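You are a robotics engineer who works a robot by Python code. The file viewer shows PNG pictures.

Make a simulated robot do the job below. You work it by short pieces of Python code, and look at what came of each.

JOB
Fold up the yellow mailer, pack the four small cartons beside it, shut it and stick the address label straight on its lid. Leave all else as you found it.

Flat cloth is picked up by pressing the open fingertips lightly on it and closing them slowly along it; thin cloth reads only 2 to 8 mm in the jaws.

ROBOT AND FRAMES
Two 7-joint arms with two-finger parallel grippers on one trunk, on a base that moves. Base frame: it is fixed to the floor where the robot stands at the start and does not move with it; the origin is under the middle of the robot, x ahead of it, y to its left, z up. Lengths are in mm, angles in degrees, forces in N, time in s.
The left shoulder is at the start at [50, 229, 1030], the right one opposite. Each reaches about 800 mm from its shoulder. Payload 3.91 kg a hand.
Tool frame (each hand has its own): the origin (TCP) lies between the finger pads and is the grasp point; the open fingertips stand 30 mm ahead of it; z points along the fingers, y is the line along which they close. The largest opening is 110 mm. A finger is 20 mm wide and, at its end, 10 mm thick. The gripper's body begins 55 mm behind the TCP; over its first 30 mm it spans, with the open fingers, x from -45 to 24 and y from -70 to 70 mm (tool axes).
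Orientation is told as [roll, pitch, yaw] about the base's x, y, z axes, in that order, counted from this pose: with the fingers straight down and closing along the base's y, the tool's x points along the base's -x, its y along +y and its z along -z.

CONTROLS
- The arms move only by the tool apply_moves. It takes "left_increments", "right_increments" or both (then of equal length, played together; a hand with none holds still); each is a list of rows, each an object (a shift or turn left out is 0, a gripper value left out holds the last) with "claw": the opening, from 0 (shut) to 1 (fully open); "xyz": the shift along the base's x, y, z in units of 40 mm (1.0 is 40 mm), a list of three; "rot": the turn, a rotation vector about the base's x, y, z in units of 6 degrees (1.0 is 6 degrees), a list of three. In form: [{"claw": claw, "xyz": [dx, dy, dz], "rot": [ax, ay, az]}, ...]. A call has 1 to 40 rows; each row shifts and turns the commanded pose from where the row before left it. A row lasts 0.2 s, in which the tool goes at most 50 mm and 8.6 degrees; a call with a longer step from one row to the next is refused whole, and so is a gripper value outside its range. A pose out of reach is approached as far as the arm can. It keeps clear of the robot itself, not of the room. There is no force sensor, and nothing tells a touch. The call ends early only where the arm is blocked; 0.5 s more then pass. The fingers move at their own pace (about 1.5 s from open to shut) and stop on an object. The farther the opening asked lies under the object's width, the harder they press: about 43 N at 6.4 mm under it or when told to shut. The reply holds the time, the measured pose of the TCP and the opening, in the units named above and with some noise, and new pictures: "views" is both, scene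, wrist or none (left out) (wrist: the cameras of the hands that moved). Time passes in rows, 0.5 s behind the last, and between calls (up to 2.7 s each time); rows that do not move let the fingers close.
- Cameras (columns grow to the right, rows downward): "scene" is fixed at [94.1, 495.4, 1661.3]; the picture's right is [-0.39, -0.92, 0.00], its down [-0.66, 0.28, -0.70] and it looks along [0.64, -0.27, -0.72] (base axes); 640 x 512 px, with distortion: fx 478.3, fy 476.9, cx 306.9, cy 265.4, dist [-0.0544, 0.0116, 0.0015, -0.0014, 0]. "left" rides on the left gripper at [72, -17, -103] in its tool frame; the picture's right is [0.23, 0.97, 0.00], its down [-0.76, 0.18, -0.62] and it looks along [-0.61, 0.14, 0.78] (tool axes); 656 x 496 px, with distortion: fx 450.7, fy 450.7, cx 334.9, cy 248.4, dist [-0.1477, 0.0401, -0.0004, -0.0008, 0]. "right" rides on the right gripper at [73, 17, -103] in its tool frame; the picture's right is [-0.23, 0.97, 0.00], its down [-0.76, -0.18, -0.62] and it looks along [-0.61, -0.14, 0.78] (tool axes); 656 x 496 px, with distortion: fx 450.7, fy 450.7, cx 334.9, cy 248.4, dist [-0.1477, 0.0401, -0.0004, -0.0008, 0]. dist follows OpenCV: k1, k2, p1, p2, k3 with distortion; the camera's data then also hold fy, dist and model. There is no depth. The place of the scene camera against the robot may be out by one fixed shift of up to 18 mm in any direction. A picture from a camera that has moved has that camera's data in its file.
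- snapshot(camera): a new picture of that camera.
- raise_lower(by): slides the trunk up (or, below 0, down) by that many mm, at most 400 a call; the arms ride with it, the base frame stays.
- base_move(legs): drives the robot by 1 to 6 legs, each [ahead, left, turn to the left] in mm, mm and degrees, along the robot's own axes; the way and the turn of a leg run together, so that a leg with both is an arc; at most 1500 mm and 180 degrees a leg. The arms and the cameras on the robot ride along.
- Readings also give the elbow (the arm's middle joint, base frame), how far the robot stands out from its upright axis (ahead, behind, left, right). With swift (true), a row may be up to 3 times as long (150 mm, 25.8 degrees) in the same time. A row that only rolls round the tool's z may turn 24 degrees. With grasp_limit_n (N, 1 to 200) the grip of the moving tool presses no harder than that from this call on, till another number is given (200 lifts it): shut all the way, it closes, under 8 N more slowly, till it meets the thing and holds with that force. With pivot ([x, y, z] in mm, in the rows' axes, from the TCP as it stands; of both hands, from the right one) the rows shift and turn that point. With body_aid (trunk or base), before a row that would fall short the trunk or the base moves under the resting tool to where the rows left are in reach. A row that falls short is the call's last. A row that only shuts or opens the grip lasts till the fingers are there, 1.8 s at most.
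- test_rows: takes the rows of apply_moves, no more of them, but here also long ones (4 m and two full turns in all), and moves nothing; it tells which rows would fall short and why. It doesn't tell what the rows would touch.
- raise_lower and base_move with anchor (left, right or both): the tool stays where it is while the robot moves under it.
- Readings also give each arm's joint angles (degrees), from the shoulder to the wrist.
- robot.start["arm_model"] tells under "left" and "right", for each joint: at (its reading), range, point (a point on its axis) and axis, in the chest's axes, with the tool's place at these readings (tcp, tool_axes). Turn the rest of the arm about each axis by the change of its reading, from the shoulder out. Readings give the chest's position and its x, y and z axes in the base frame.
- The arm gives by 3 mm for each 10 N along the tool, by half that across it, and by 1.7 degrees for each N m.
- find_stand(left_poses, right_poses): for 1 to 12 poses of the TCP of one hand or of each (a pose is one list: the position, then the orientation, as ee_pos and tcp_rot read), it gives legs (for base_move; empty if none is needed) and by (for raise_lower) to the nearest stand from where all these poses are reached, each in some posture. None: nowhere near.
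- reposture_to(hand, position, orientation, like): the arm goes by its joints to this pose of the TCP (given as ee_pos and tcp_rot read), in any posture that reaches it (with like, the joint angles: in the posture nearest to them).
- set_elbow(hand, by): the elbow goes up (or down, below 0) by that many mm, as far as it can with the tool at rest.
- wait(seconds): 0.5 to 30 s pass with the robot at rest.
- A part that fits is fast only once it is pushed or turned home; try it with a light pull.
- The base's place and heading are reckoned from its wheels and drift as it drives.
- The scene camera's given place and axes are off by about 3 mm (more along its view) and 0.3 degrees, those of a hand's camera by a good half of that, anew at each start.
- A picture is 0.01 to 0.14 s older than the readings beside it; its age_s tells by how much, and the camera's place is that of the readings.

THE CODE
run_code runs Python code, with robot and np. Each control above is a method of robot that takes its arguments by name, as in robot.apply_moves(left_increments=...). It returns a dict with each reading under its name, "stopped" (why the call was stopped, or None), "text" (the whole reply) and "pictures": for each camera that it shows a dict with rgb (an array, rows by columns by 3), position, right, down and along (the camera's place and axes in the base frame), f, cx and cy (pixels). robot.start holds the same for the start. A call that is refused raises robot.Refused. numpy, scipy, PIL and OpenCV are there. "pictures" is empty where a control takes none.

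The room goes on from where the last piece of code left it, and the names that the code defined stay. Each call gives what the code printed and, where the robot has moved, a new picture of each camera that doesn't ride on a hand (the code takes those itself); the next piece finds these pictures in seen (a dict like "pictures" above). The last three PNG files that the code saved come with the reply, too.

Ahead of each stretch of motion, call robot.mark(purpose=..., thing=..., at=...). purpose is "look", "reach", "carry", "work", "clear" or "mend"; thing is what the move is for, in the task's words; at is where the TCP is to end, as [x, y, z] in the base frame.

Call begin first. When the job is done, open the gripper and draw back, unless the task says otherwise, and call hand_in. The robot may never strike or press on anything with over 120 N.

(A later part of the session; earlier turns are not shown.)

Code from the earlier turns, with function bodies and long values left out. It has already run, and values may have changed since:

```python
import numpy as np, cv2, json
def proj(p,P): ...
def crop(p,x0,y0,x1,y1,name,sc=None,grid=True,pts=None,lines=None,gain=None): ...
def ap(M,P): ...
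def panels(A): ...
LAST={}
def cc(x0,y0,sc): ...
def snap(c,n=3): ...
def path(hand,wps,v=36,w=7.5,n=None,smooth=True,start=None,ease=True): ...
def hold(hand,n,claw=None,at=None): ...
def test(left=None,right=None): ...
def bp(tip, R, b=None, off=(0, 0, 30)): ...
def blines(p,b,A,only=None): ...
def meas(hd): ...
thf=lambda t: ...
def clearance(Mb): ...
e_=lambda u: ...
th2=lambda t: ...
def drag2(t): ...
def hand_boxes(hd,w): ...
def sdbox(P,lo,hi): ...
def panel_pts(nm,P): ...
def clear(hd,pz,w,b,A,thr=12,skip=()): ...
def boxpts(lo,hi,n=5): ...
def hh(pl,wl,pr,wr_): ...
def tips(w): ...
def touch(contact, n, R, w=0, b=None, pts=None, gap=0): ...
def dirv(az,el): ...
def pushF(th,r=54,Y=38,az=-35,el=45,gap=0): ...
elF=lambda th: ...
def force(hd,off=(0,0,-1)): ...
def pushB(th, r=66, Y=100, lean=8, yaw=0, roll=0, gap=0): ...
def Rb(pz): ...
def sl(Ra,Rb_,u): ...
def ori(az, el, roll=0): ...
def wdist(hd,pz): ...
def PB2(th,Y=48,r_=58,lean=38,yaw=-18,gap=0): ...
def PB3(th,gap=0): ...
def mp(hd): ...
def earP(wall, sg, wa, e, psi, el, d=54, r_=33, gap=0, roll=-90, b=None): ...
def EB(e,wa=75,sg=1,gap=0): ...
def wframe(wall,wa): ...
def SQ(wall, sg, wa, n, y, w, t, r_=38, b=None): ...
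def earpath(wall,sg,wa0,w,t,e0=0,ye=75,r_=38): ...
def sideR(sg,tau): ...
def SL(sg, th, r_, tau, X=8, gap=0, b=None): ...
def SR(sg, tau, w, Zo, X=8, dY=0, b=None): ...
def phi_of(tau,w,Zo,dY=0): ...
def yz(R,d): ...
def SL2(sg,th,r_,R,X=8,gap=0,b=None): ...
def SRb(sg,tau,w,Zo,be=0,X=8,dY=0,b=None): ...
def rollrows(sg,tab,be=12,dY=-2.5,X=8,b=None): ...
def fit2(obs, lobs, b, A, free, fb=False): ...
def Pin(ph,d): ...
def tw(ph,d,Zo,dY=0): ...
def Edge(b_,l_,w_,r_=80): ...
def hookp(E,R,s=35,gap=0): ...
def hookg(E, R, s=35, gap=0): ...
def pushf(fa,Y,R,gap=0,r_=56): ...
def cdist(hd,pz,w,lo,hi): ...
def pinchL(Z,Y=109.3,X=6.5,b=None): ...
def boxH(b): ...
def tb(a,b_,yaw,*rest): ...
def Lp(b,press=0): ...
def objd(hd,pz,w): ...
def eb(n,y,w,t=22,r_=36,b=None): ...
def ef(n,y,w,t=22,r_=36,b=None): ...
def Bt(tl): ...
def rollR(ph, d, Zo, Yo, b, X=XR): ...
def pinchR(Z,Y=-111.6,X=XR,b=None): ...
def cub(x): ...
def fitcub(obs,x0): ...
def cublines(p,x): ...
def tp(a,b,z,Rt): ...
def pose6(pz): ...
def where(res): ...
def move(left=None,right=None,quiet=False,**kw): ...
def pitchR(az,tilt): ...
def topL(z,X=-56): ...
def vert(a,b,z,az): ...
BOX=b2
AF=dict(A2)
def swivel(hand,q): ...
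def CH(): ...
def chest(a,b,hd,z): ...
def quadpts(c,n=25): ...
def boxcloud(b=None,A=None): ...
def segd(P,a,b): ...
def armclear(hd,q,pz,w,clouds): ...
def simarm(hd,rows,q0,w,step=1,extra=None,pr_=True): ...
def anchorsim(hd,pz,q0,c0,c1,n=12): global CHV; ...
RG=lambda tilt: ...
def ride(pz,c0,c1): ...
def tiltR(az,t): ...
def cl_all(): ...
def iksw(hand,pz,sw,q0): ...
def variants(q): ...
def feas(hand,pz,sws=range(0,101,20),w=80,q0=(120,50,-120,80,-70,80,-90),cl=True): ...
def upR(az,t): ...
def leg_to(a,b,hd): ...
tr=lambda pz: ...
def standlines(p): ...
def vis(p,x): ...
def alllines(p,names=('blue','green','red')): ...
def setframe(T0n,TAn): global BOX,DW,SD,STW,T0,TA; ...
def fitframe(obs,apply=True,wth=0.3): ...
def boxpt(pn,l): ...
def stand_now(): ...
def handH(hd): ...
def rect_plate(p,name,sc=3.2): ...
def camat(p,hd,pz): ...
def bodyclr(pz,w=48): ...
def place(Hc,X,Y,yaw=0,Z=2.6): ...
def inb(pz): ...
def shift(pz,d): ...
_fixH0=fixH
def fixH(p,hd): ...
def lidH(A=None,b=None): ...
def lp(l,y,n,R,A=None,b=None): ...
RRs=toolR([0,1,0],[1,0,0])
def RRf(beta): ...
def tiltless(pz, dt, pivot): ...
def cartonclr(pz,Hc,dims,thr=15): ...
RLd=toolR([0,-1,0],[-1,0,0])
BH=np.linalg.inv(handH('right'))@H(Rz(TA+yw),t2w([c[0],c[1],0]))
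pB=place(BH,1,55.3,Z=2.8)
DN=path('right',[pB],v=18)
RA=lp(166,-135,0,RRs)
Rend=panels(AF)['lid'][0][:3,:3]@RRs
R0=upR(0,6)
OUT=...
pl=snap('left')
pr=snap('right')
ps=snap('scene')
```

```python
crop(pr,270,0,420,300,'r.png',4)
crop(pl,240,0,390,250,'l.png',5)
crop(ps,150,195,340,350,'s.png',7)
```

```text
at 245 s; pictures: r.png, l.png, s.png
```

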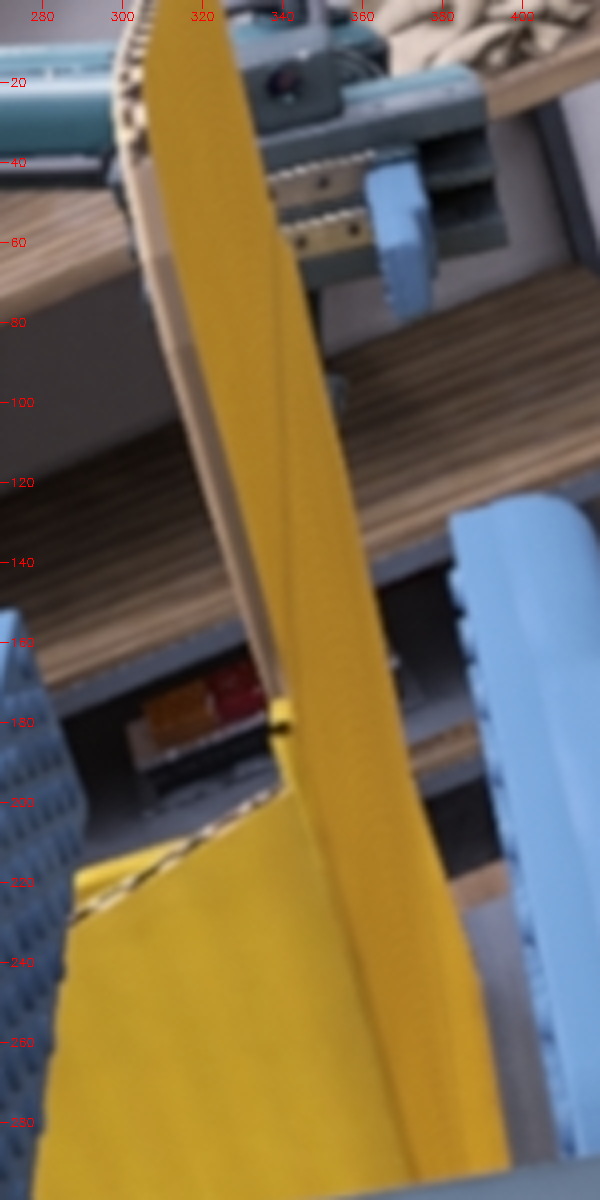

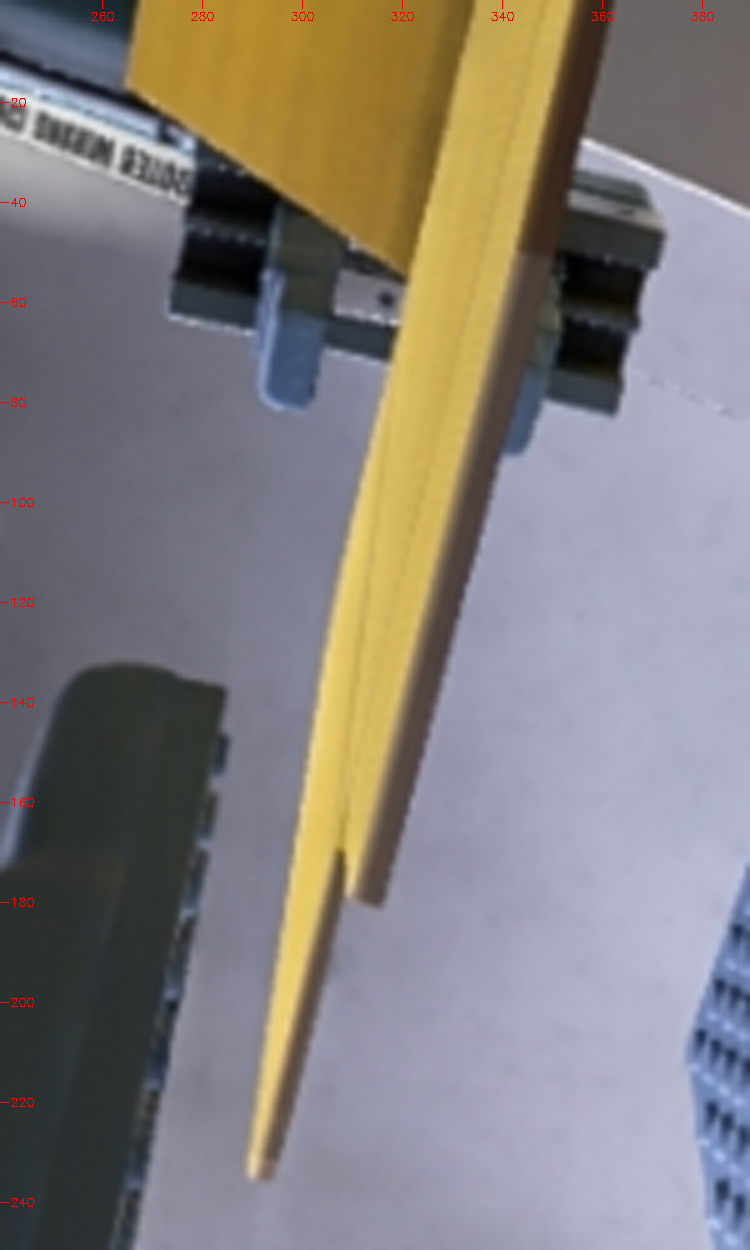

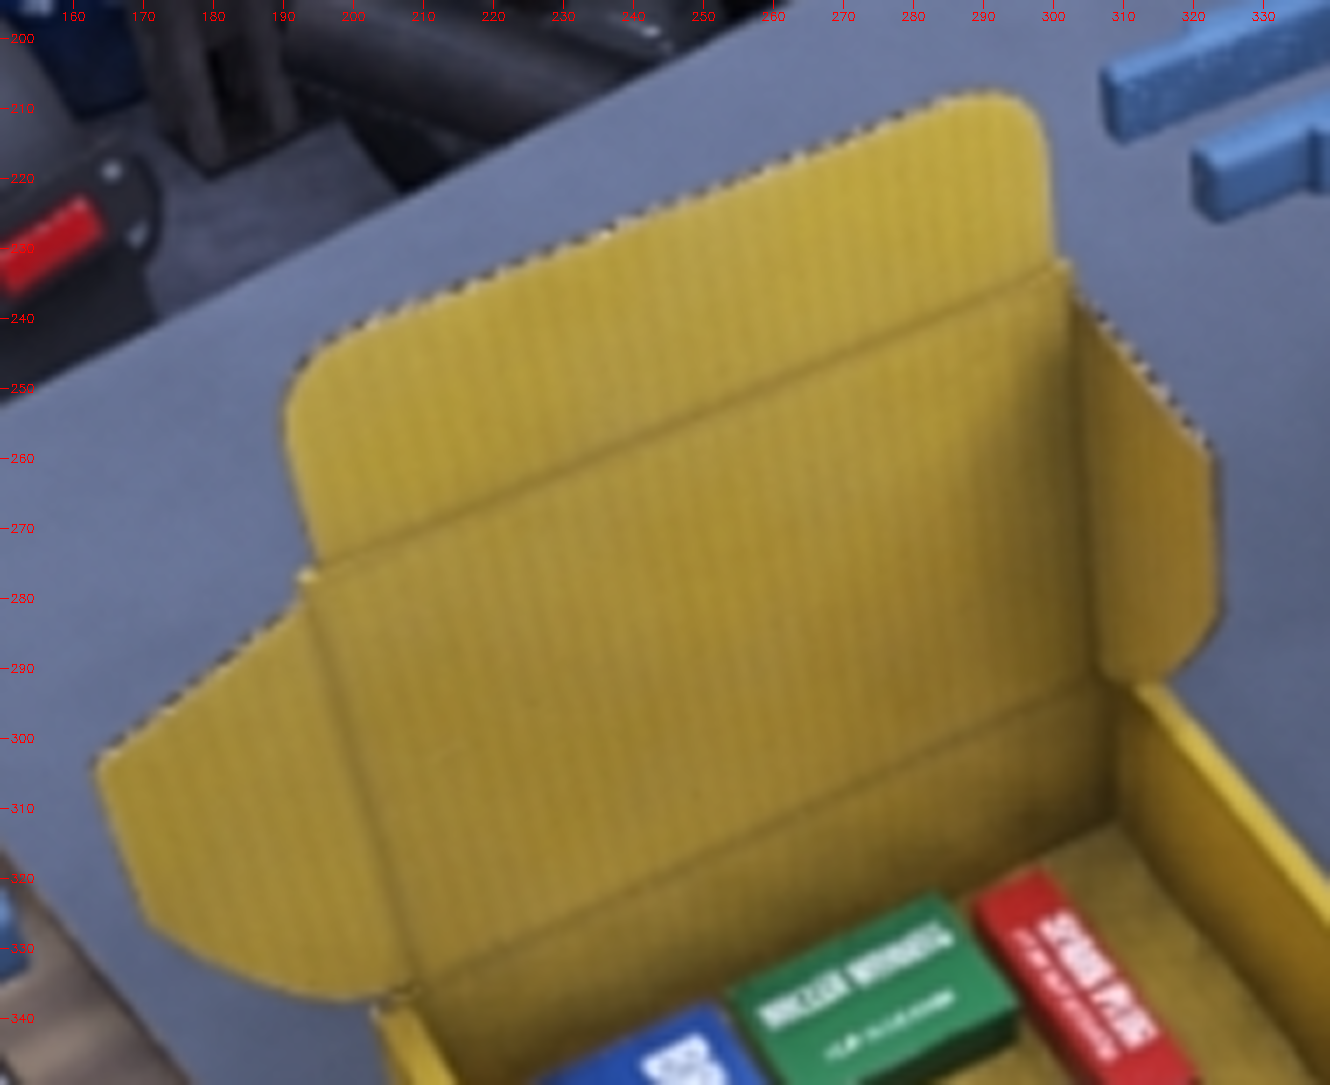

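```python
def toolpt(hd,P): return ap(handH(hd),P)
wR_=LAST['right_width']+1.7; wL_=LAST['left_width']+1.7
print('R front tip in left cam',proj(pl,toolpt('right',[[0,-wR_/2-5,30],[10,-wR_/2-5,30],[-10,-wR_/2-5,30]])).round(1), 'rear',proj(pl,toolpt('right',[[10,wR_/2+5,30]])).round(1))
print('L rear tip in right cam',proj(pr,toolpt('left',[[0,wL_/2+5,30],[10,wL_/2+5,30],[-10,wL_/2+5,30]])).round(1))
print('own tips L',proj(pl,toolpt('left',[[10,-wL_/2,30],[10,wL_/2,30],[-10,wL_/2,30]])).round(1))
print('own tips R',proj(pr,toolpt('right',[[10,-wR_/2,30],[10,wR_/2,30],[-10,-wR_/2,30]])).round(1))
h=cc(150,195,7)
obs=[(pr,(339.3,180.5),'lid',(143.5,-105)),(pl,(313,180),'wL',(117,60)),(pl,(346.5,51),'wL',(63,60)),(pl,(265,17),'wR',(117,-60)),
     (ps,h(303,575),'lid',(143.5,105)),(ps,h(1066,262),'lid',(143.5,-105)),(ps,h(93,765),'wL',(117,60)),(ps,h(1216,452),'wR',(117,-60)),(ps,h(418,985),'lid',(0,105))]
lobs=[(pr,(307,52),'tk',(0,-101),(45,-101)),(pr,(333,155),'tk',(0,-101),(45,-101)),(pl,(302,195),'tk',(0,101),(45,101)),(pl,(296,220),'tk',(0,101),(45,101)),(pr,(379,215),'lid',(0,105,-1.3),(140,105,-1.3))]
b3,A3=fit2(obs,lobs,BOX,AF,['lid','tk','wL','wR'],fb=True); print(BOX)
b4,A4=fit2(obs,lobs,BOX,AF,['lid','tk','wL','wR'],fb=False)
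```

```text
R front tip in left cam [[303.5  74.3]
 [301.7  83.6]
 [305.4  64.7]] rear [[344.6  93.3]]
L rear tip in right cam [[373.4  71.6]
 [375.2  81.1]
 [371.6  62. ]]
own tips L [[296.2 142.6]
 [401.8 165.1]
 [384.7 213.7]]
own tips R [[277.2 158.1]
 [383.4 135.2]
 [294.3 207.6]]
box [575.5 339.8   8.9] {'lid': -3.6, 'tk': -2.4, 'wL': 0.1, 'wR': 88.4} res [ 1.6  6.9 -2.5  5.   0.5  3.9  4.1  1.7  2.2  3.9  2.   1.6  1.2  3.4  0.5  3.2  1.4  1.7  0.6 -0.4  0.4  1.   1.5]
[576.16 341.95   7.68]
box [576.2 341.9   7.7] {'lid': -3.8, 'tk': -1.9, 'wL': 4.7, 'wR': 86.8} res [-0.5  7.5 -2.6  5.8 -0.2  5.   3.1  1.4  1.3  2.5  2.2  1.9  1.2  3.2  1.   3.5  0.5  0.5  3.6  1.8  6.2  6.5 -1.6]
at 245 s; pictures: none, as the robot has not moved
```

```python
fixH=_fixH0
pl=snap('left')
obs=[(ps,h(93,765),'wL',(117,60)),(ps,h(1216,452),'wR',(117,-60)),(ps,h(418,985),'lid',(0,105)),(ps,h(318,576),'lid',(143.5,101)),(ps,h(1055,272),'lid',(143.5,-101))]
lobs=[(pr,(307,52),'tk',(0,-101),(45,-101)),(pr,(333,155),'tk',(0,-101),(45,-101)),(pr,(340.5,185),'lid',(0,-105),(140,-105)),(pr,(373,290),'lid',(0,-105,-1.3),(140,-105,-1.3)),(pr,(379,215),'lid',(0,105,-1.3),(140,105,-1.3)),(pr,(346,75),'lid',(0,105,-1.3),(140,105,-1.3)),
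      (pl,(302.5,195),'tk',(0,101),(45,101)),(pl,(296,220),'tk',(0,101),(45,101)),(pl,(313,180),'wL',(63,60),(117,60)),(pl,(346.5,51),'wL',(63,60),(117,60)),(pl,(321,55),'lid',(0,-105,1.3),(140,-105,1.3)),(pl,(334.5,0),'lid',(0,-105,1.3),(140,-105,1.3))]
b3,A3=fit2(obs,lobs,BOX,AF,['lid','tk','wL','wR'],fb=True); print(BOX)
b4,A4=fit2(obs,lobs,BOX,AF,['lid','tk','wL','wR'],fb=False)
for b_,A_ in ((b3,A3),(b4,A4)):
    M=np.linalg.inv(lidH())@lidH(A_,b_); print([ap(M,x).round(1).tolist() for x in [(166,-70,0),(100,105,0),(0,0,0)]])
```

```text
box [574.8 342.    7.8] {'lid': -4.7, 'tk': -0.8, 'wL': 2.3, 'wR': 85.2} res [ 0.3  2.3  1.3  2.5  0.7  1.2  1.   1.3  1.4  1.1  0.9 -1.  -0.5 -0.6  0.2  1.2  0.7  1.2 -0.4  0.7 -0.3 -0.3]
[576.16 341.95   7.68]
box [576.2 341.9   7.7] {'lid': -4.2, 'tk': -1.3, 'wL': 3.1, 'wR': 85.4} res [ 0.6  2.2  1.4  2.6  0.5  0.5  1.2  1.   1.6  1.   1.1 -0.7 -0.1 -1.3 -1.5  0.7  1.1  1.7 -1.   1.2 -0.3  0.1]
[[165.8, -69.6, 4.4], [99.8, 105.4, 3.4], [-0.2, 0.4, 1.3]]
[[165.9, -70.0, 4.6], [100.0, 105.0, 2.8], [-0.0, 0.0, -0.0]]
at 245 s; pictures: none, as the robot has not moved
```

```python
BOX=np.array([575.3,342.0,7.75]); AF.update(lid=-4.5,tk=-1.0,wL=2.5,wR=85.3); Bi=np.linalg.inv(boxH(BOX))
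RP=lp(168,-40,-0.4,RRs)
PRp=path('right',[lp(168,-112,-0.4,RRs),RP],v=26); PRp[1][2]=20
LZ=102; GAP=44
def Lw(yt,nin,g=GAP): return lp(LZ,yt,nin-g/2,RLd)
PLs=path('left',[Lw(178,-14),Lw(147,-14)],n=len(PRp)); PLs[0][2]=GAP-1.7
for a,b in zip(PLs,PRp): print(inb(a).round(),clear('left',a,GAP,BOX,AF,14)[:2],inb(b).round(),clear('right',b,21,BOX,AF,14)[:3])
SW=[Lw(145,3),Lw(135,21),Lw(118,34),Lw(100,38),Lw(76,36)]
t=test(left=PLs+path('left',SW,start=PLs[-1]),right=PRp)
```

```text
[ 97. 188. 166.] [] [  94. -122.  237.] []
[113. 183. 168.] [] [ 91. -99. 237.] [(8.2, 'tip+', 'tk'), (9.9, 'tip-', 'tk')]
[123. 171. 168.] [(8.8, 'tip-', 'wL')] [ 91. -75. 237.] [(7.3, 'fin+', 'tk'), (7.3, 'tip+', 'tk'), (10.7, 'fin-', 'tk')]
[122. 155. 168.] [(5.8, 'tip-', 'wL')] [ 91. -51. 237.] [(8.0, 'fin+', 'tk'), (8.0, 'tip+', 'tk'), (10.0, 'fin-', 'tk')]
[121. 147. 168.] [(4.6, 'tip-', 'wL'), (7.9, 'fin-', 'wL')] [ 92. -40. 237.] [(9.0, 'fin+', 'tk'), (9.0, 'fin-', 'tk'), (9.0, 'tip+', 'tk')]
9 rows: every row is in reach
at 245 s; pictures: scene
```

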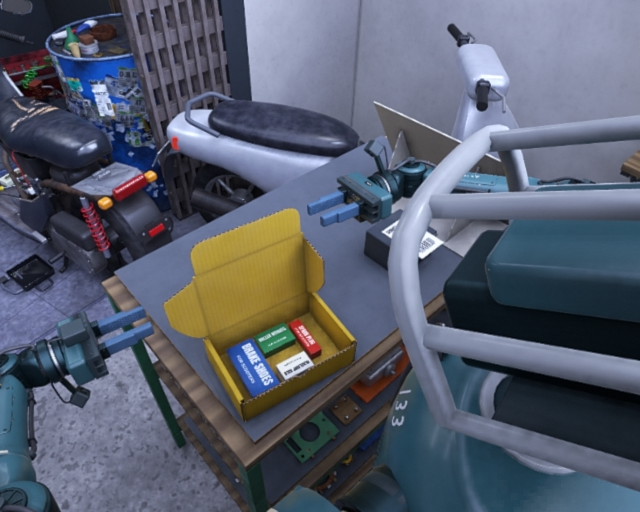

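```python
robot.mark(purpose='reach',thing='mailer lid and its left wing',at=[float(v) for v in RP[0]])
r=move(left=PLs+hold('left',1,at=PLs[-1]),right=PRp+hold('right',1,0,at=RP),grasp_limit_n=40)
pl=snap('left'); pr=snap('right'); ps=snap('scene')
crop(pl,0,0,656,496,'l.png',2,lines=blines(pl,BOX,AF,only=['lid','tk','wL']))
crop(ps,100,150,420,440,'s.png',4,lines=blines(ps,BOX,AF,only=['f','lid','tk','wL']))
```

```text
t 247.0 stopped None
left [ 670.9  533.9 1029.6] [-90.4 -84.1   7.9] w 41.9 err [-0.74  0.16 -0.77] [-0.09  0.39 -0.25] q [  78.   30. -101.   41.    7.   88.   78.] elb [ 364.  678. 1124.]
right [ 676.7  285.9 1100.8] [ -91.1   84.3 -173.4] w 2.4 err [0.6  0.83 1.32] [ 0.08  0.21 -0.06] q [ 74.  53. -83.  94.  -4.  41. -92.] elb [ 522. -138. 1130.]
at 247 s; pictures: scene, l.png, s.png
```

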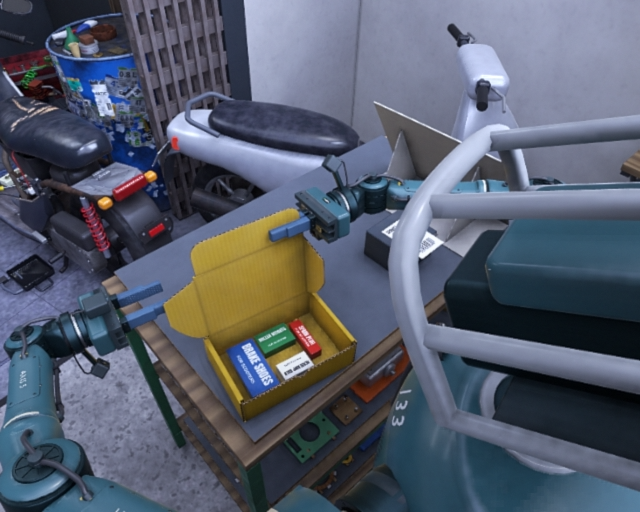

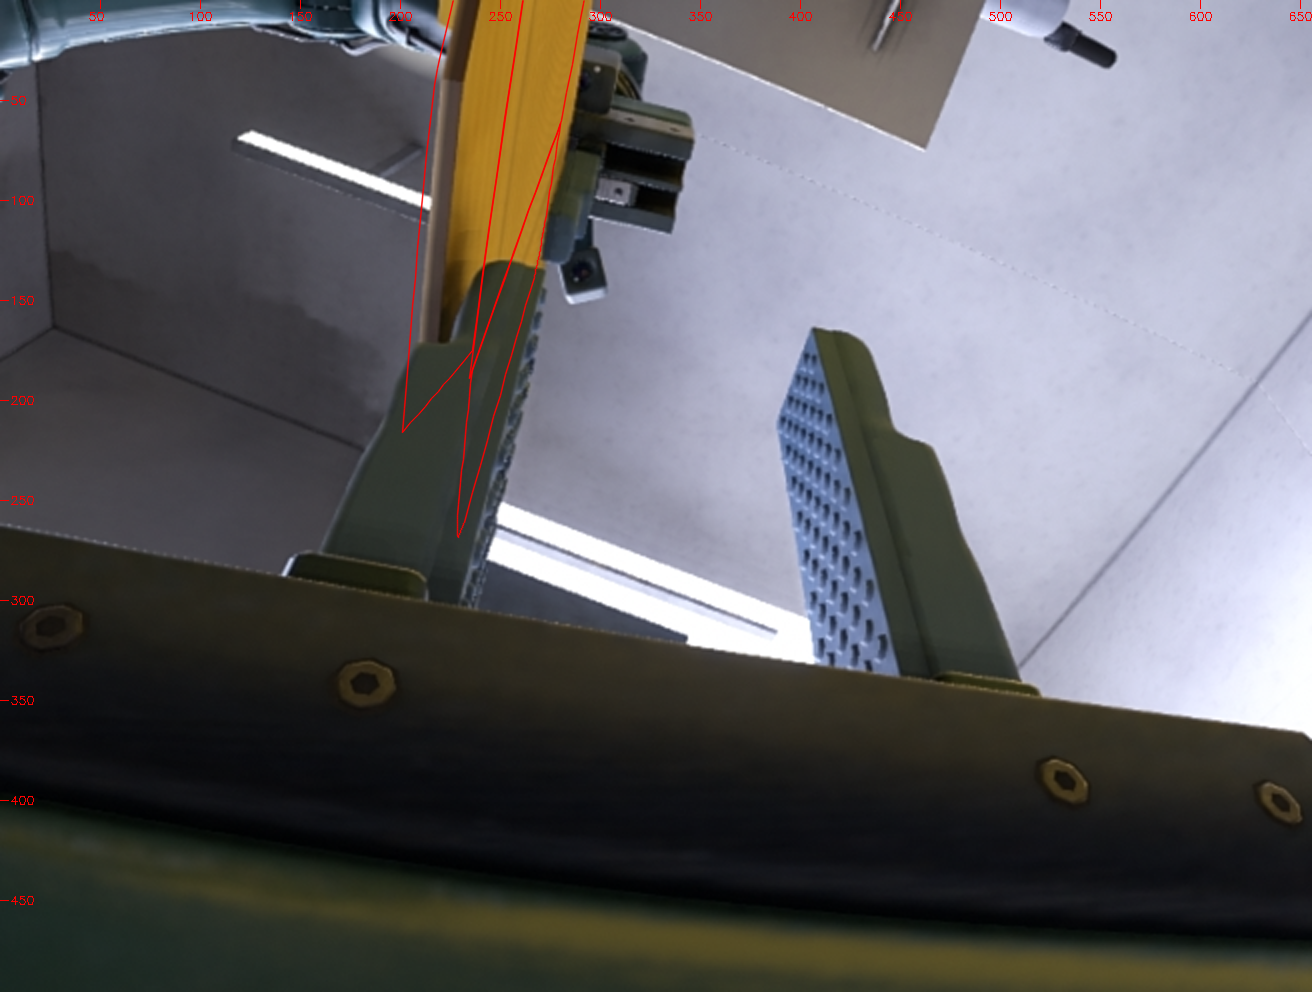

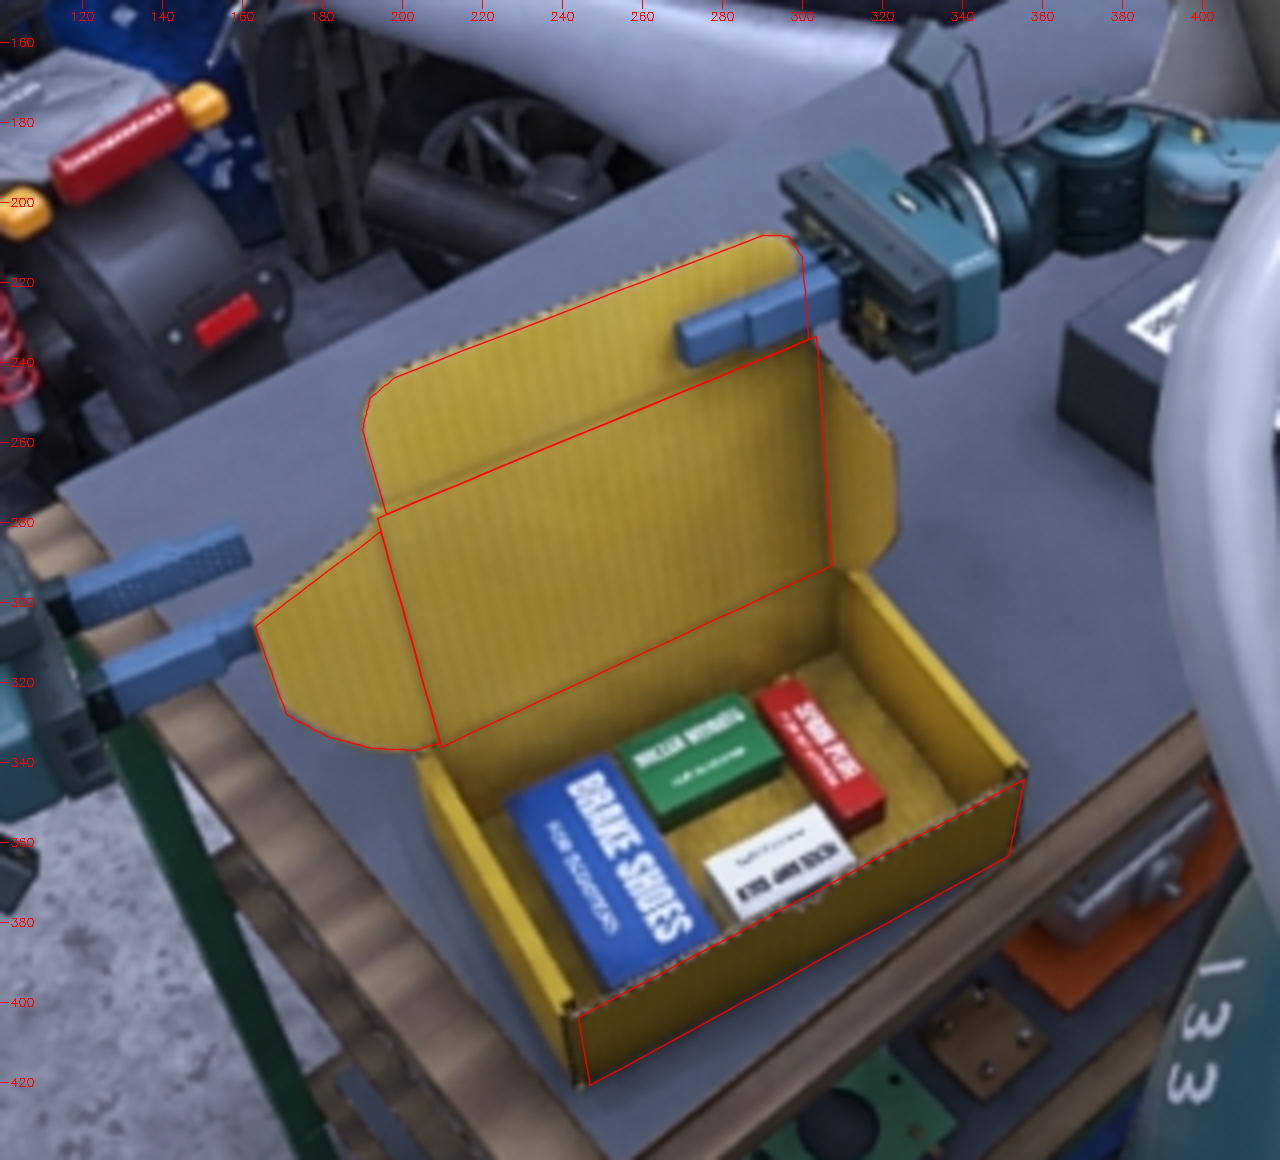

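```python
SW=[Lw(145,2),Lw(135,20),Lw(118,32),Lw(100,35.5),Lw(77,35)]
robot.mark(purpose='work',thing='left wing of the lid',at=[float(v) for v in Lw(64,4,5.4)[0]])
r=move(left=path('left',SW,v=14))
pl=snap('left'); ps=snap('scene')
A_=dict(AF,wL=131)
crop(pl,0,0,656,496,'l.png',2,lines=blines(pl,BOX,A_,only=['lid','tk','wL']))
crop(ps,100,150,420,440,'s.png',4,lines=blines(ps,BOX,A_,only=['f','lid','tk','wL']))
```

```text
t 249.1 stopped None
left [ 632.6  458.  1036.6] [-90.3 -84.2   7.8] w 42.4 err [-0.15  0.2   1.53] [-0.07  0.29 -0.25] q [  79.   39. -100.   71.    5.   67.   76.] elb [ 328.  711. 1133.]
right [ 676.4  284.6 1099.5] [ -91.2   84.3 -172.9] w 2.4 err [ 0.3  -0.47  0.02] [0.09 0.21 0.54] q [ 74.  53. -83.  94.  -4.  42. -92.] elb [ 522. -138. 1130.]
at 249 s; pictures: scene, l.png, s.png
```

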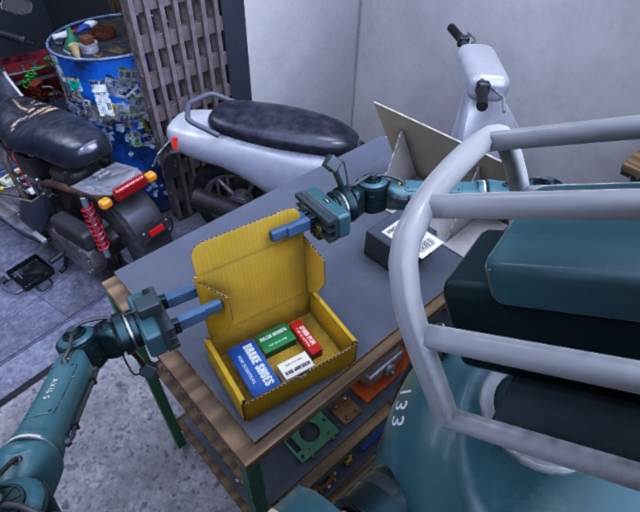

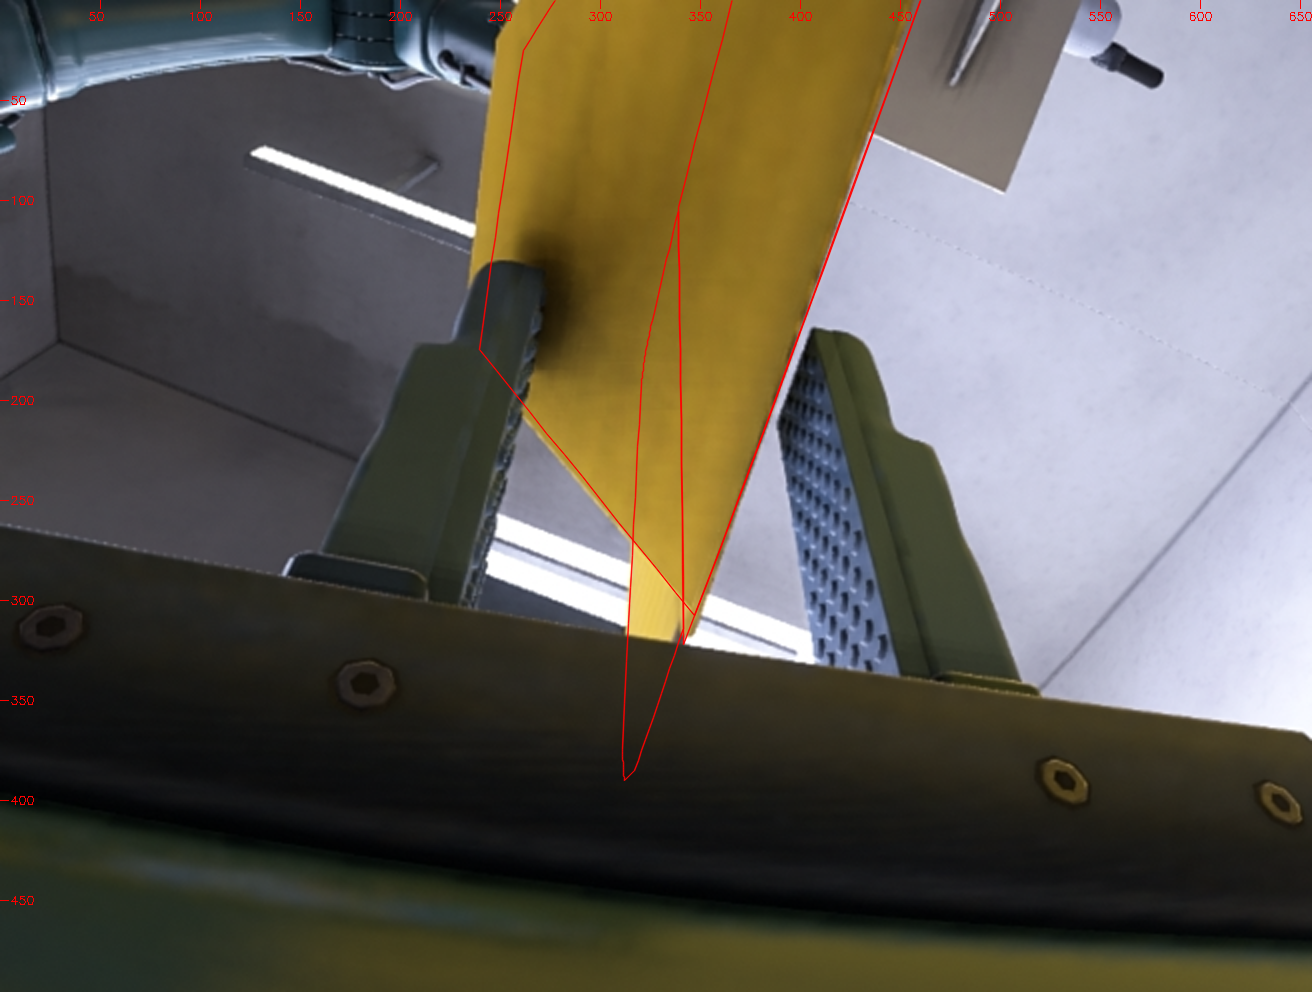

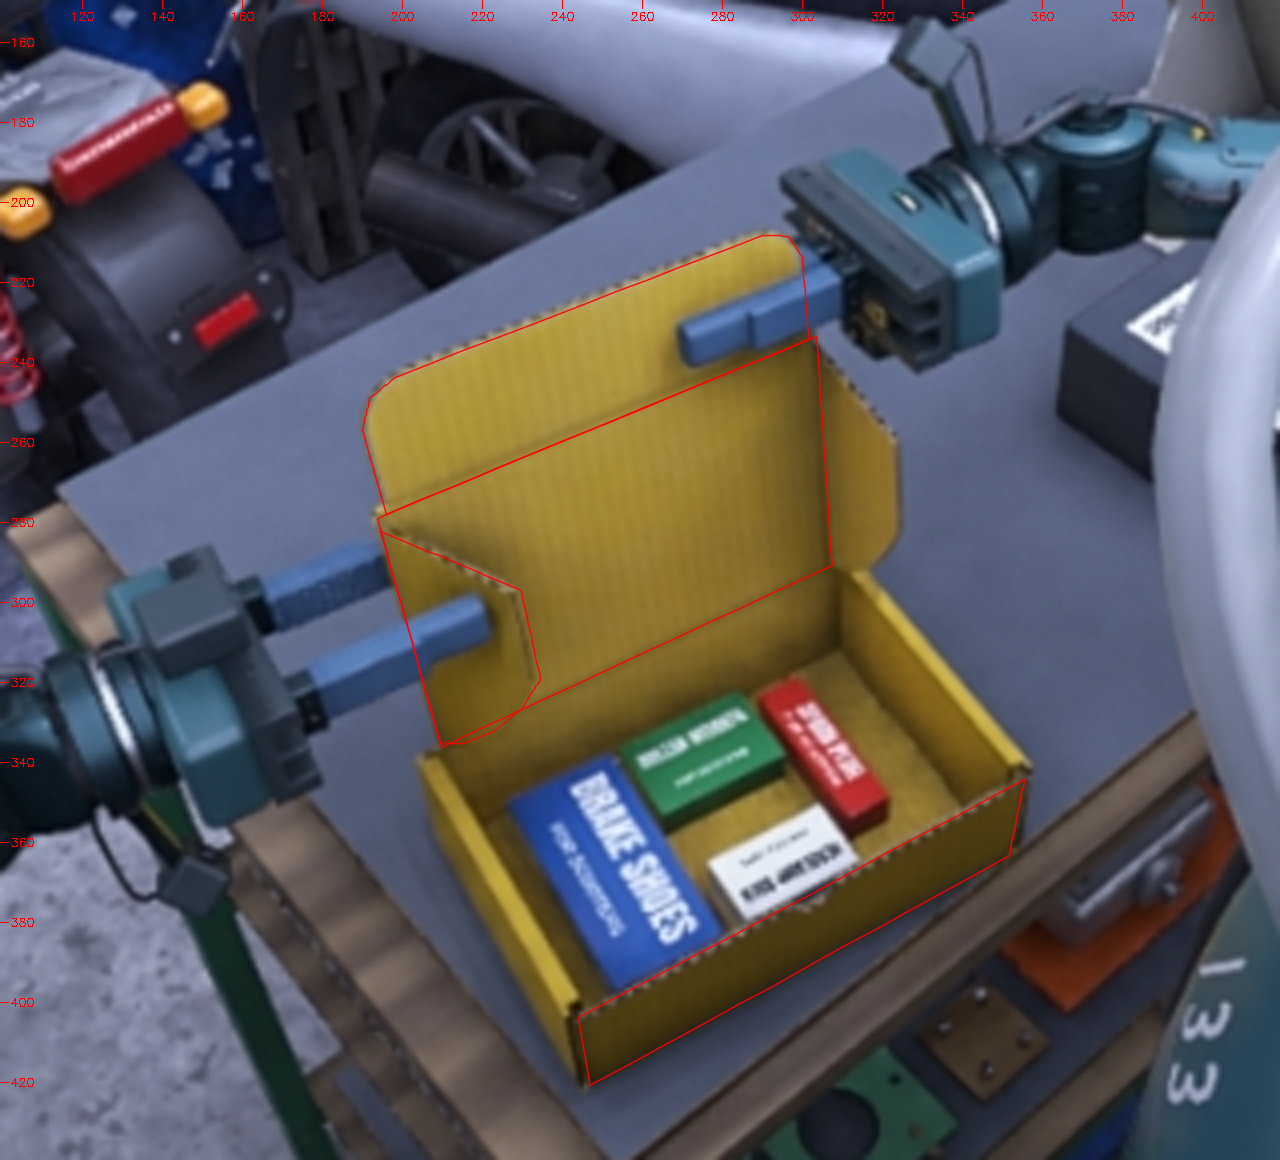

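```python
rows=[]
for yt,g,cn in [(72,35,13.3),(67,26,10.5),(64,17,6.5),(62,9,3),(62,0,1.5)]:
    q=lp(LZ,yt,cn,RLd); rows.append([q[0],q[1],max(g-1.7,0)])
rows+=hold('left',1,0,at=rows[-1])
r=move(left=rows,grasp_limit_n=35)
pl=snap('left'); pr=snap('right'); ps=snap('scene')
A_=dict(AF,wL=177)
crop(pl,0,0,656,496,'l.png',2,lines=blines(pl,BOX,A_,only=['lid','tk','wL']))
crop(ps,100,150,420,440,'s.png',4,lines=blines(ps,BOX,A_,only=['f','lid','tk','wL']))
```

```text
t 250.8 stopped None
left [ 643.5  444.9 1035.8] [-91.6 -84.1   8.9] w 7.3 err [-2.61  0.41  1.84] [-0.22  0.37 -0.44] q [ 79.  35. -99.  68.   5.  67.  76.] elb [ 342.  697. 1128.]
right [ 676.2  285.1 1099.6] [ -91.1   84.4 -173.2] w 2.4 err [0.1  0.03 0.12] [0.09 0.11 0.14] q [ 74.  53. -83.  94.  -4.  41. -92.] elb [ 522. -138. 1130.]
at 251 s; pictures: scene, l.png, s.png
```

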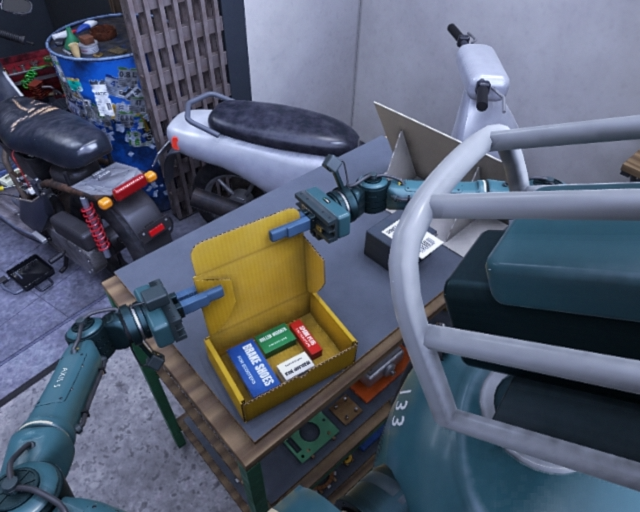

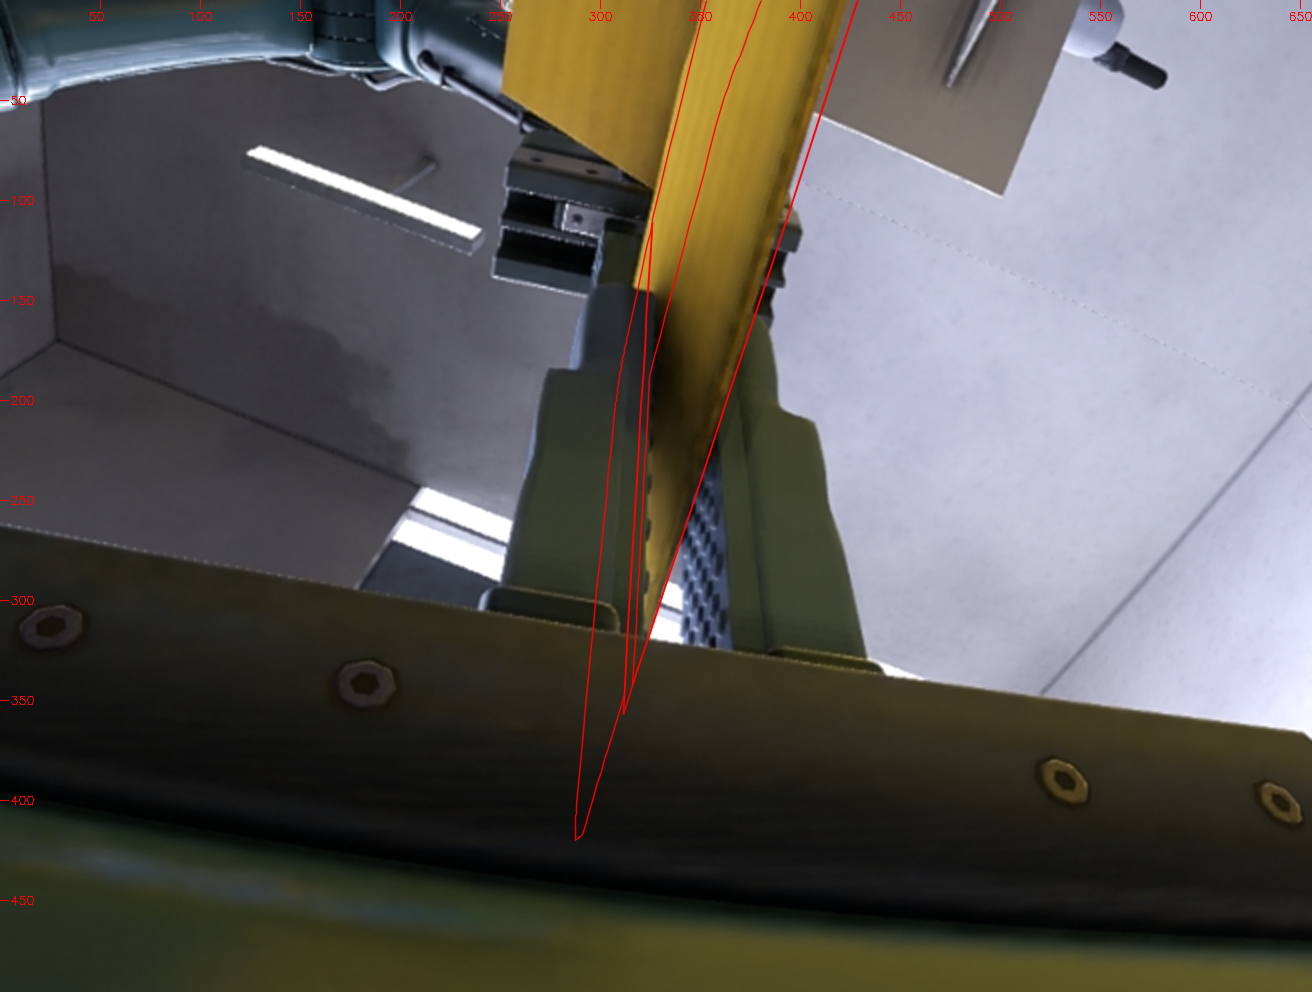

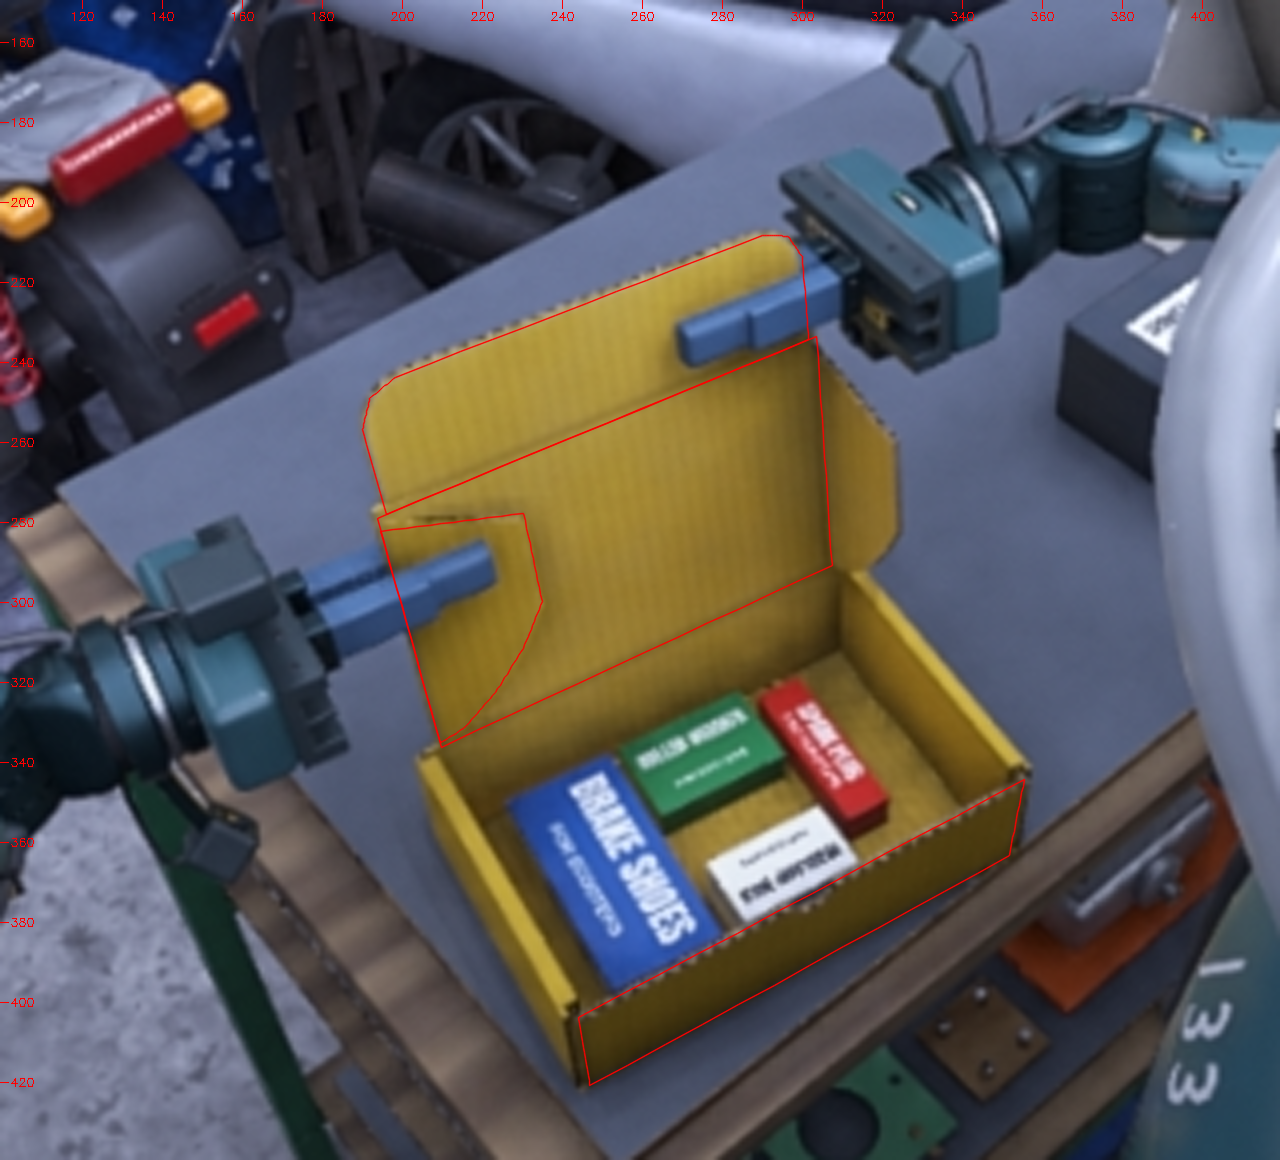

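```python
BETA=38.5
def foldpose(phi,g,s=38,yt=-50,back=0,A=None,b=None,beta=None):
    be=np.radians(BETA if beta is None else beta); ph=np.radians(phi)
    xt=np.array([np.cos(be),-np.sin(be)]); a=np.array([np.sin(be),np.cos(be)]); u=np.array([np.cos(ph),np.sin(ph)]); m=np.array([-np.sin(ph),np.cos(ph)])
    ci=-10*xt+g/2*a; cs=[ci,ci+14*a,ci+20*xt]
    ex=max(c@m for c in cs)-ci@m
    if 60<phi<120: s=min(s,(np.cos(be)*g-1.3+1.3*np.cos(ph))/np.sin(ph))
    c=np.array([143.5,0])+s*u-(1.3+ex+back)*m-ci
    return lp(c[0],yt,c[1],RRf(np.degrees(be)),A,b)
PHI=103; SA=38
ph=np.radians(PHI); GF=(SA*np.sin(ph)+1.3-1.3*np.cos(ph))/np.cos(np.radians(BETA)); print('gap',GF)
F0=foldpose(0,GF,back=6)
RG=path('right',[lp(168,-112,-0.4,RRs),foldpose(0,GF,yt=-128,back=2),foldpose(0,GF,yt=-105,back=9),F0],v=30)
ws=[]
w_=20
for i,q in enumerate(RG):
    y_=ap(np.linalg.inv(lidH()),q[0]+30*q[1][:,2]); print(i,y_.round(),clear('right',q,20,BOX,AF,12)[:2],clear('right',q,GF,BOX,AF,12)[:2])
FP=[foldpose(p_,GF) for p_ in (0,15,30,45,60,75,90,PHI)]
for p_,q in zip((0,15,30,45,60,75,90,PHI),FP): print(p_,inb(q).round(),clear('right',q,GF,BOX,dict(AF,tk=p_,wL=175),8)[:4])
CLS=[foldpose(PHI,GF,A=dict(AF,lid=a_,tk=PHI)) for a_ in np.arange(5,73,8.3)]
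for a_,q in zip(np.arange(5,73,8.3),CLS): print(round(a_),inb(q).round(),[c for c in clear('right',q,GF,BOX,dict(AF,lid=a_,tk=PHI,wL=100),14) if c[2] not in('lid','tk')][:4])
allr=RG+path('right',FP,start=F0,v=14)+[[q[0],q[1],None] for q in CLS]
simarm('right',allr,LAST['right_joint angles'],48,3); t=test(right=allr)
```

```text
gap 49.34589359227536
0 [168. -55.   0.] [(7.8, 'fin+', 'tk'), (7.8, 'tip+', 'tk')] []
1 [168. -83.   1.] [(6.8, 'tip+', 'tk'), (10.3, 'tip-', 'tk')] []
2 [ 168. -111.    0.] [] []
3 [ 169. -116.   -6.] [] []
4 [ 170. -120.  -13.] [] []
5 [ 171. -123.  -21.] [] []
6 [ 172. -126.  -29.] [] []
7 [ 174. -127.  -36.] [] []
8 [ 174. -117.  -44.] [] []
9 [174. -90. -48.] [] []
10 [174. -62. -47.] [] [(6.7, 'fin-', 'tk'), (10.5, 'tip-', 'tk')]
11 [174. -50. -44.] [] [(4.0, 'fin-', 'tk'), (7.8, 'tip-', 'tk')]
0 [130. -50. 240.] [(-0.5, 'fin-', 'tk'), (2.5, 'tip-', 'tk')]
15 [117. -50. 242.] [(-1.3, 'fin-', 'tk'), (1.9, 'tip-', 'tk')]
30 [104. -50. 240.] [(-0.9, 'fin-', 'tk'), (0.8, 'tip-', 'tk')]
45 [ 92. -50. 234.] [(-1.0, 'fin-', 'tk'), (-0.5, 'tip-', 'tk')]
60 [ 84. -50. 226.] [(-0.9, 'fin-', 'tk'), (-0.7, 'tip-', 'tk'), (4.4, 'fin+', 'lid'), (4.4, 'tip+', 'lid')]
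75 [ 79. -50. 218.] [(-0.9, 'fin-', 'tk'), (-0.3, 'tip-', 'tk'), (0.4, 'fin+', 'wR'), (0.6, 'fin+', 'lid')]
90 [ 77. -50. 208.] [(-0.5, 'fin-', 'tk'), (-0.1, 'fin+', 'lid'), (-0.1, 'fin+', 'wR'), (0.1, 'tip+', 'lid')]
103 [ 76. -50. 200.] [(-0.6, 'fin-', 'tk'), (-0.5, 'fin+', 'wR'), (-0.3, 'fin+', 'lid'), (-0.3, 'tip+', 'lid')]
5 [ 55. -50. 198.] [(-0.5, 'fin+', 'wR'), (9.7, 'fin-', 'wR')]
13 [ 37. -50. 194.] [(-0.5, 'fin+', 'wR'), (9.7, 'fin-', 'wR')]
22 [ 19. -50. 187.] [(-0.5, 'fin+', 'wR'), (9.7, 'fin-', 'wR')]
30 [  3. -50. 177.] [(-0.5, 'fin+', 'wR'), (9.7, 'fin-', 'wR')]
38 [-11. -50. 166.] [(-0.5, 'fin+', 'wR'), (9.7, 'fin-', 'wR')]
46 [-24. -50. 152.] [(-0.5, 'fin+', 'wR'), (9.7, 'fin-', 'wR')]
55 [-35. -50. 137.] [(-0.5, 'fin+', 'wR'), (9.7, 'fin-', 'wR')]
63 [-44. -50. 120.] [(-0.5, 'fin+', 'wR'), (9.7, 'fin-', 'wR')]
71 [-49. -50. 102.] [(-0.5, 'fin+', 'wR'), (1.6, 'fin-', 'f'), (2.3, 'fin-', 'oR'), (3.6, 'fin-', 'efR')]
0 [ 173. -205.  237.] [ 74.  55. -83.  94.  -4.  43. -92.] 0.0 sw 92 d 444 {'stand': (86, 'elb'), 'disp': (112, 'wr'), 'box': (23, 'tip+')}
3 [ 169. -266.  238.] [ 74.  62. -83.  91.  -2.  52. -87.] 0.0 sw 90 d 455 {'stand': (84, 'fore'), 'disp': (106, 'wr'), 'box': (23, 'tip-')}
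6 [ 190. -280.  239.] [ 78.  59. -88.  84.   0.  56. -67.] 0.0 sw 88 d 478 {'stand': (79, 'fore'), 'disp': (104, 'body'), 'box': (24, 'tip-')}
9 [ 215. -248.  239.] [ 80.  52. -90.  80.   2.  54. -57.] 0.0 sw 87 d 493 {'stand': (83, 'elb'), 'disp': (108, 'wrist'), 'box': (13, 'tip-')}
12 [ 211. -206.  240.] [ 80.  50. -90.  84.   2.  47. -57.] 0.0 sw 88 d 480 {'stand': (81, 'elb'), 'disp': (109, 'wrist'), 'box': (0, 'fin-')}
15 [ 176. -201.  236.] [ 79.  54. -90.  94.   2.  42. -58.] 0.0 sw 88 d 447 {'stand': (85, 'elb'), 'disp': (104, 'wrist'), 'box': (10, 'fin-')}
18 [ 159. -198.  205.] [ 74.  56. -89.  96.   3.  41. -63.] 0.0 sw 88 d 437 {'stand': (87, 'elb'), 'disp': (74, 'wrist'), 'box': (0, 'fin+')}
21 [ 120. -191.  194.] [ 67.  60. -85. 105.  -0.  36. -82.] 0.0 sw 89 d 402 {'stand': (100, 'elb'), 'disp': (67, 'wrist'), 'box': (-7, 'fin+')}
24 [  72. -183.  166.] [  55.   63.  -77.  114.   -4.   32. -110.] 0.0 sw 91 d 367 {'stand': (124, 'elb'), 'disp': (54, 'wrist'), 'box': (-3, 'fin+')}
27 [  41. -177.  120.] [  40.   62.  -70.  115.   -8.   32. -140.] 0.0 sw 94 d 361 {'stand': (150, 'elb'), 'disp': (34, 'wrist'), 'box': (19, 'body')}
28 [  35. -176.  102.] [  35.   61.  -68.  114.  -10.   32. -150.] 0.0 sw 95 d 366 {'stand': (159, 'elb'), 'disp': (28, 'wrist'), 'box': (3, 'fin-')}
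min {'stand': (78, 'fore', 7), 'disp': (28, 'wrist', 28), 'box': (-7, 'fin-', 13)} maxerr 0.0
29 rows: every row is in reach
at 251 s; pictures: scene
```

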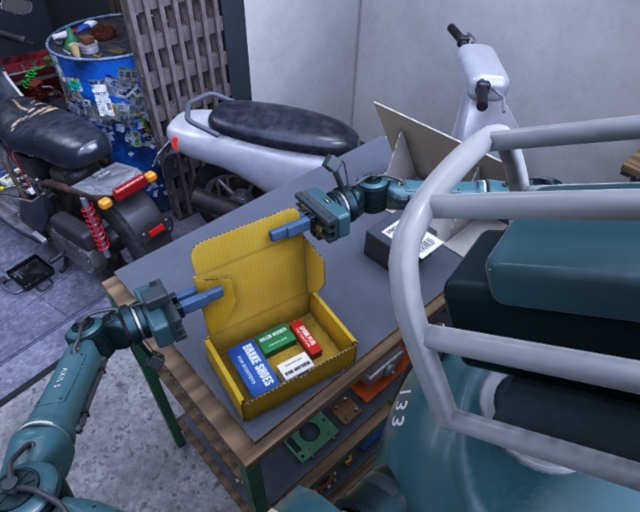

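```python
RG=path('right',[lp(168,-112,-0.4,RRs),foldpose(0,GF,yt=-126,back=2),foldpose(0,GF,yt=-105,back=9),F0],v=30,w=8.3)
k=[i for i,q in enumerate(RG) if ap(np.linalg.inv(lidH()),q[0]+30*q[1][:,2])[1]<-108][0]
RG[k+1][2]=GF-1.7
robot.mark(purpose='reach',thing='tuck flap of the lid',at=[float(v) for v in F0[0]])
r=move(right=hold('right',1,18)+RG)
pl=snap('left'); pr=snap('right'); ps=snap('scene')
A_=dict(AF,wL=175)
crop(pr,0,0,656,496,'r.png',2,lines=blines(pr,BOX,A_,only=['lid','tk','wR']))
crop(pl,0,0,656,496,'l.png',2,lines=blines(pl,BOX,A_,only=['lid','tk','wR']))
crop(ps,100,150,420,440,'s.png',4,lines=blines(ps,BOX,A_,only=['f','lid','tk','wL']))
```

```text
t 254.4 stopped None
left [ 645.2  444.9 1035.3] [-91.6 -84.1   8.9] w 7.3 err [-0.91  0.41  1.34] [-0.22  0.37 -0.44] q [ 79.  35. -99.  68.   5.  67.  76.] elb [ 342.  697. 1128.]
right [ 721.1  280.2 1101. ] [ -89.6   46.2 -171.7] w 47.1 err [ 0.29 -0.87 -0.26] [-0.25 -0.24  0.26] q [ 79.  49. -88.  81.  -0.  49. -55.] elb [ 537. -121. 1141.]
at 254 s; pictures: scene, r.png, l.png, s.png
```

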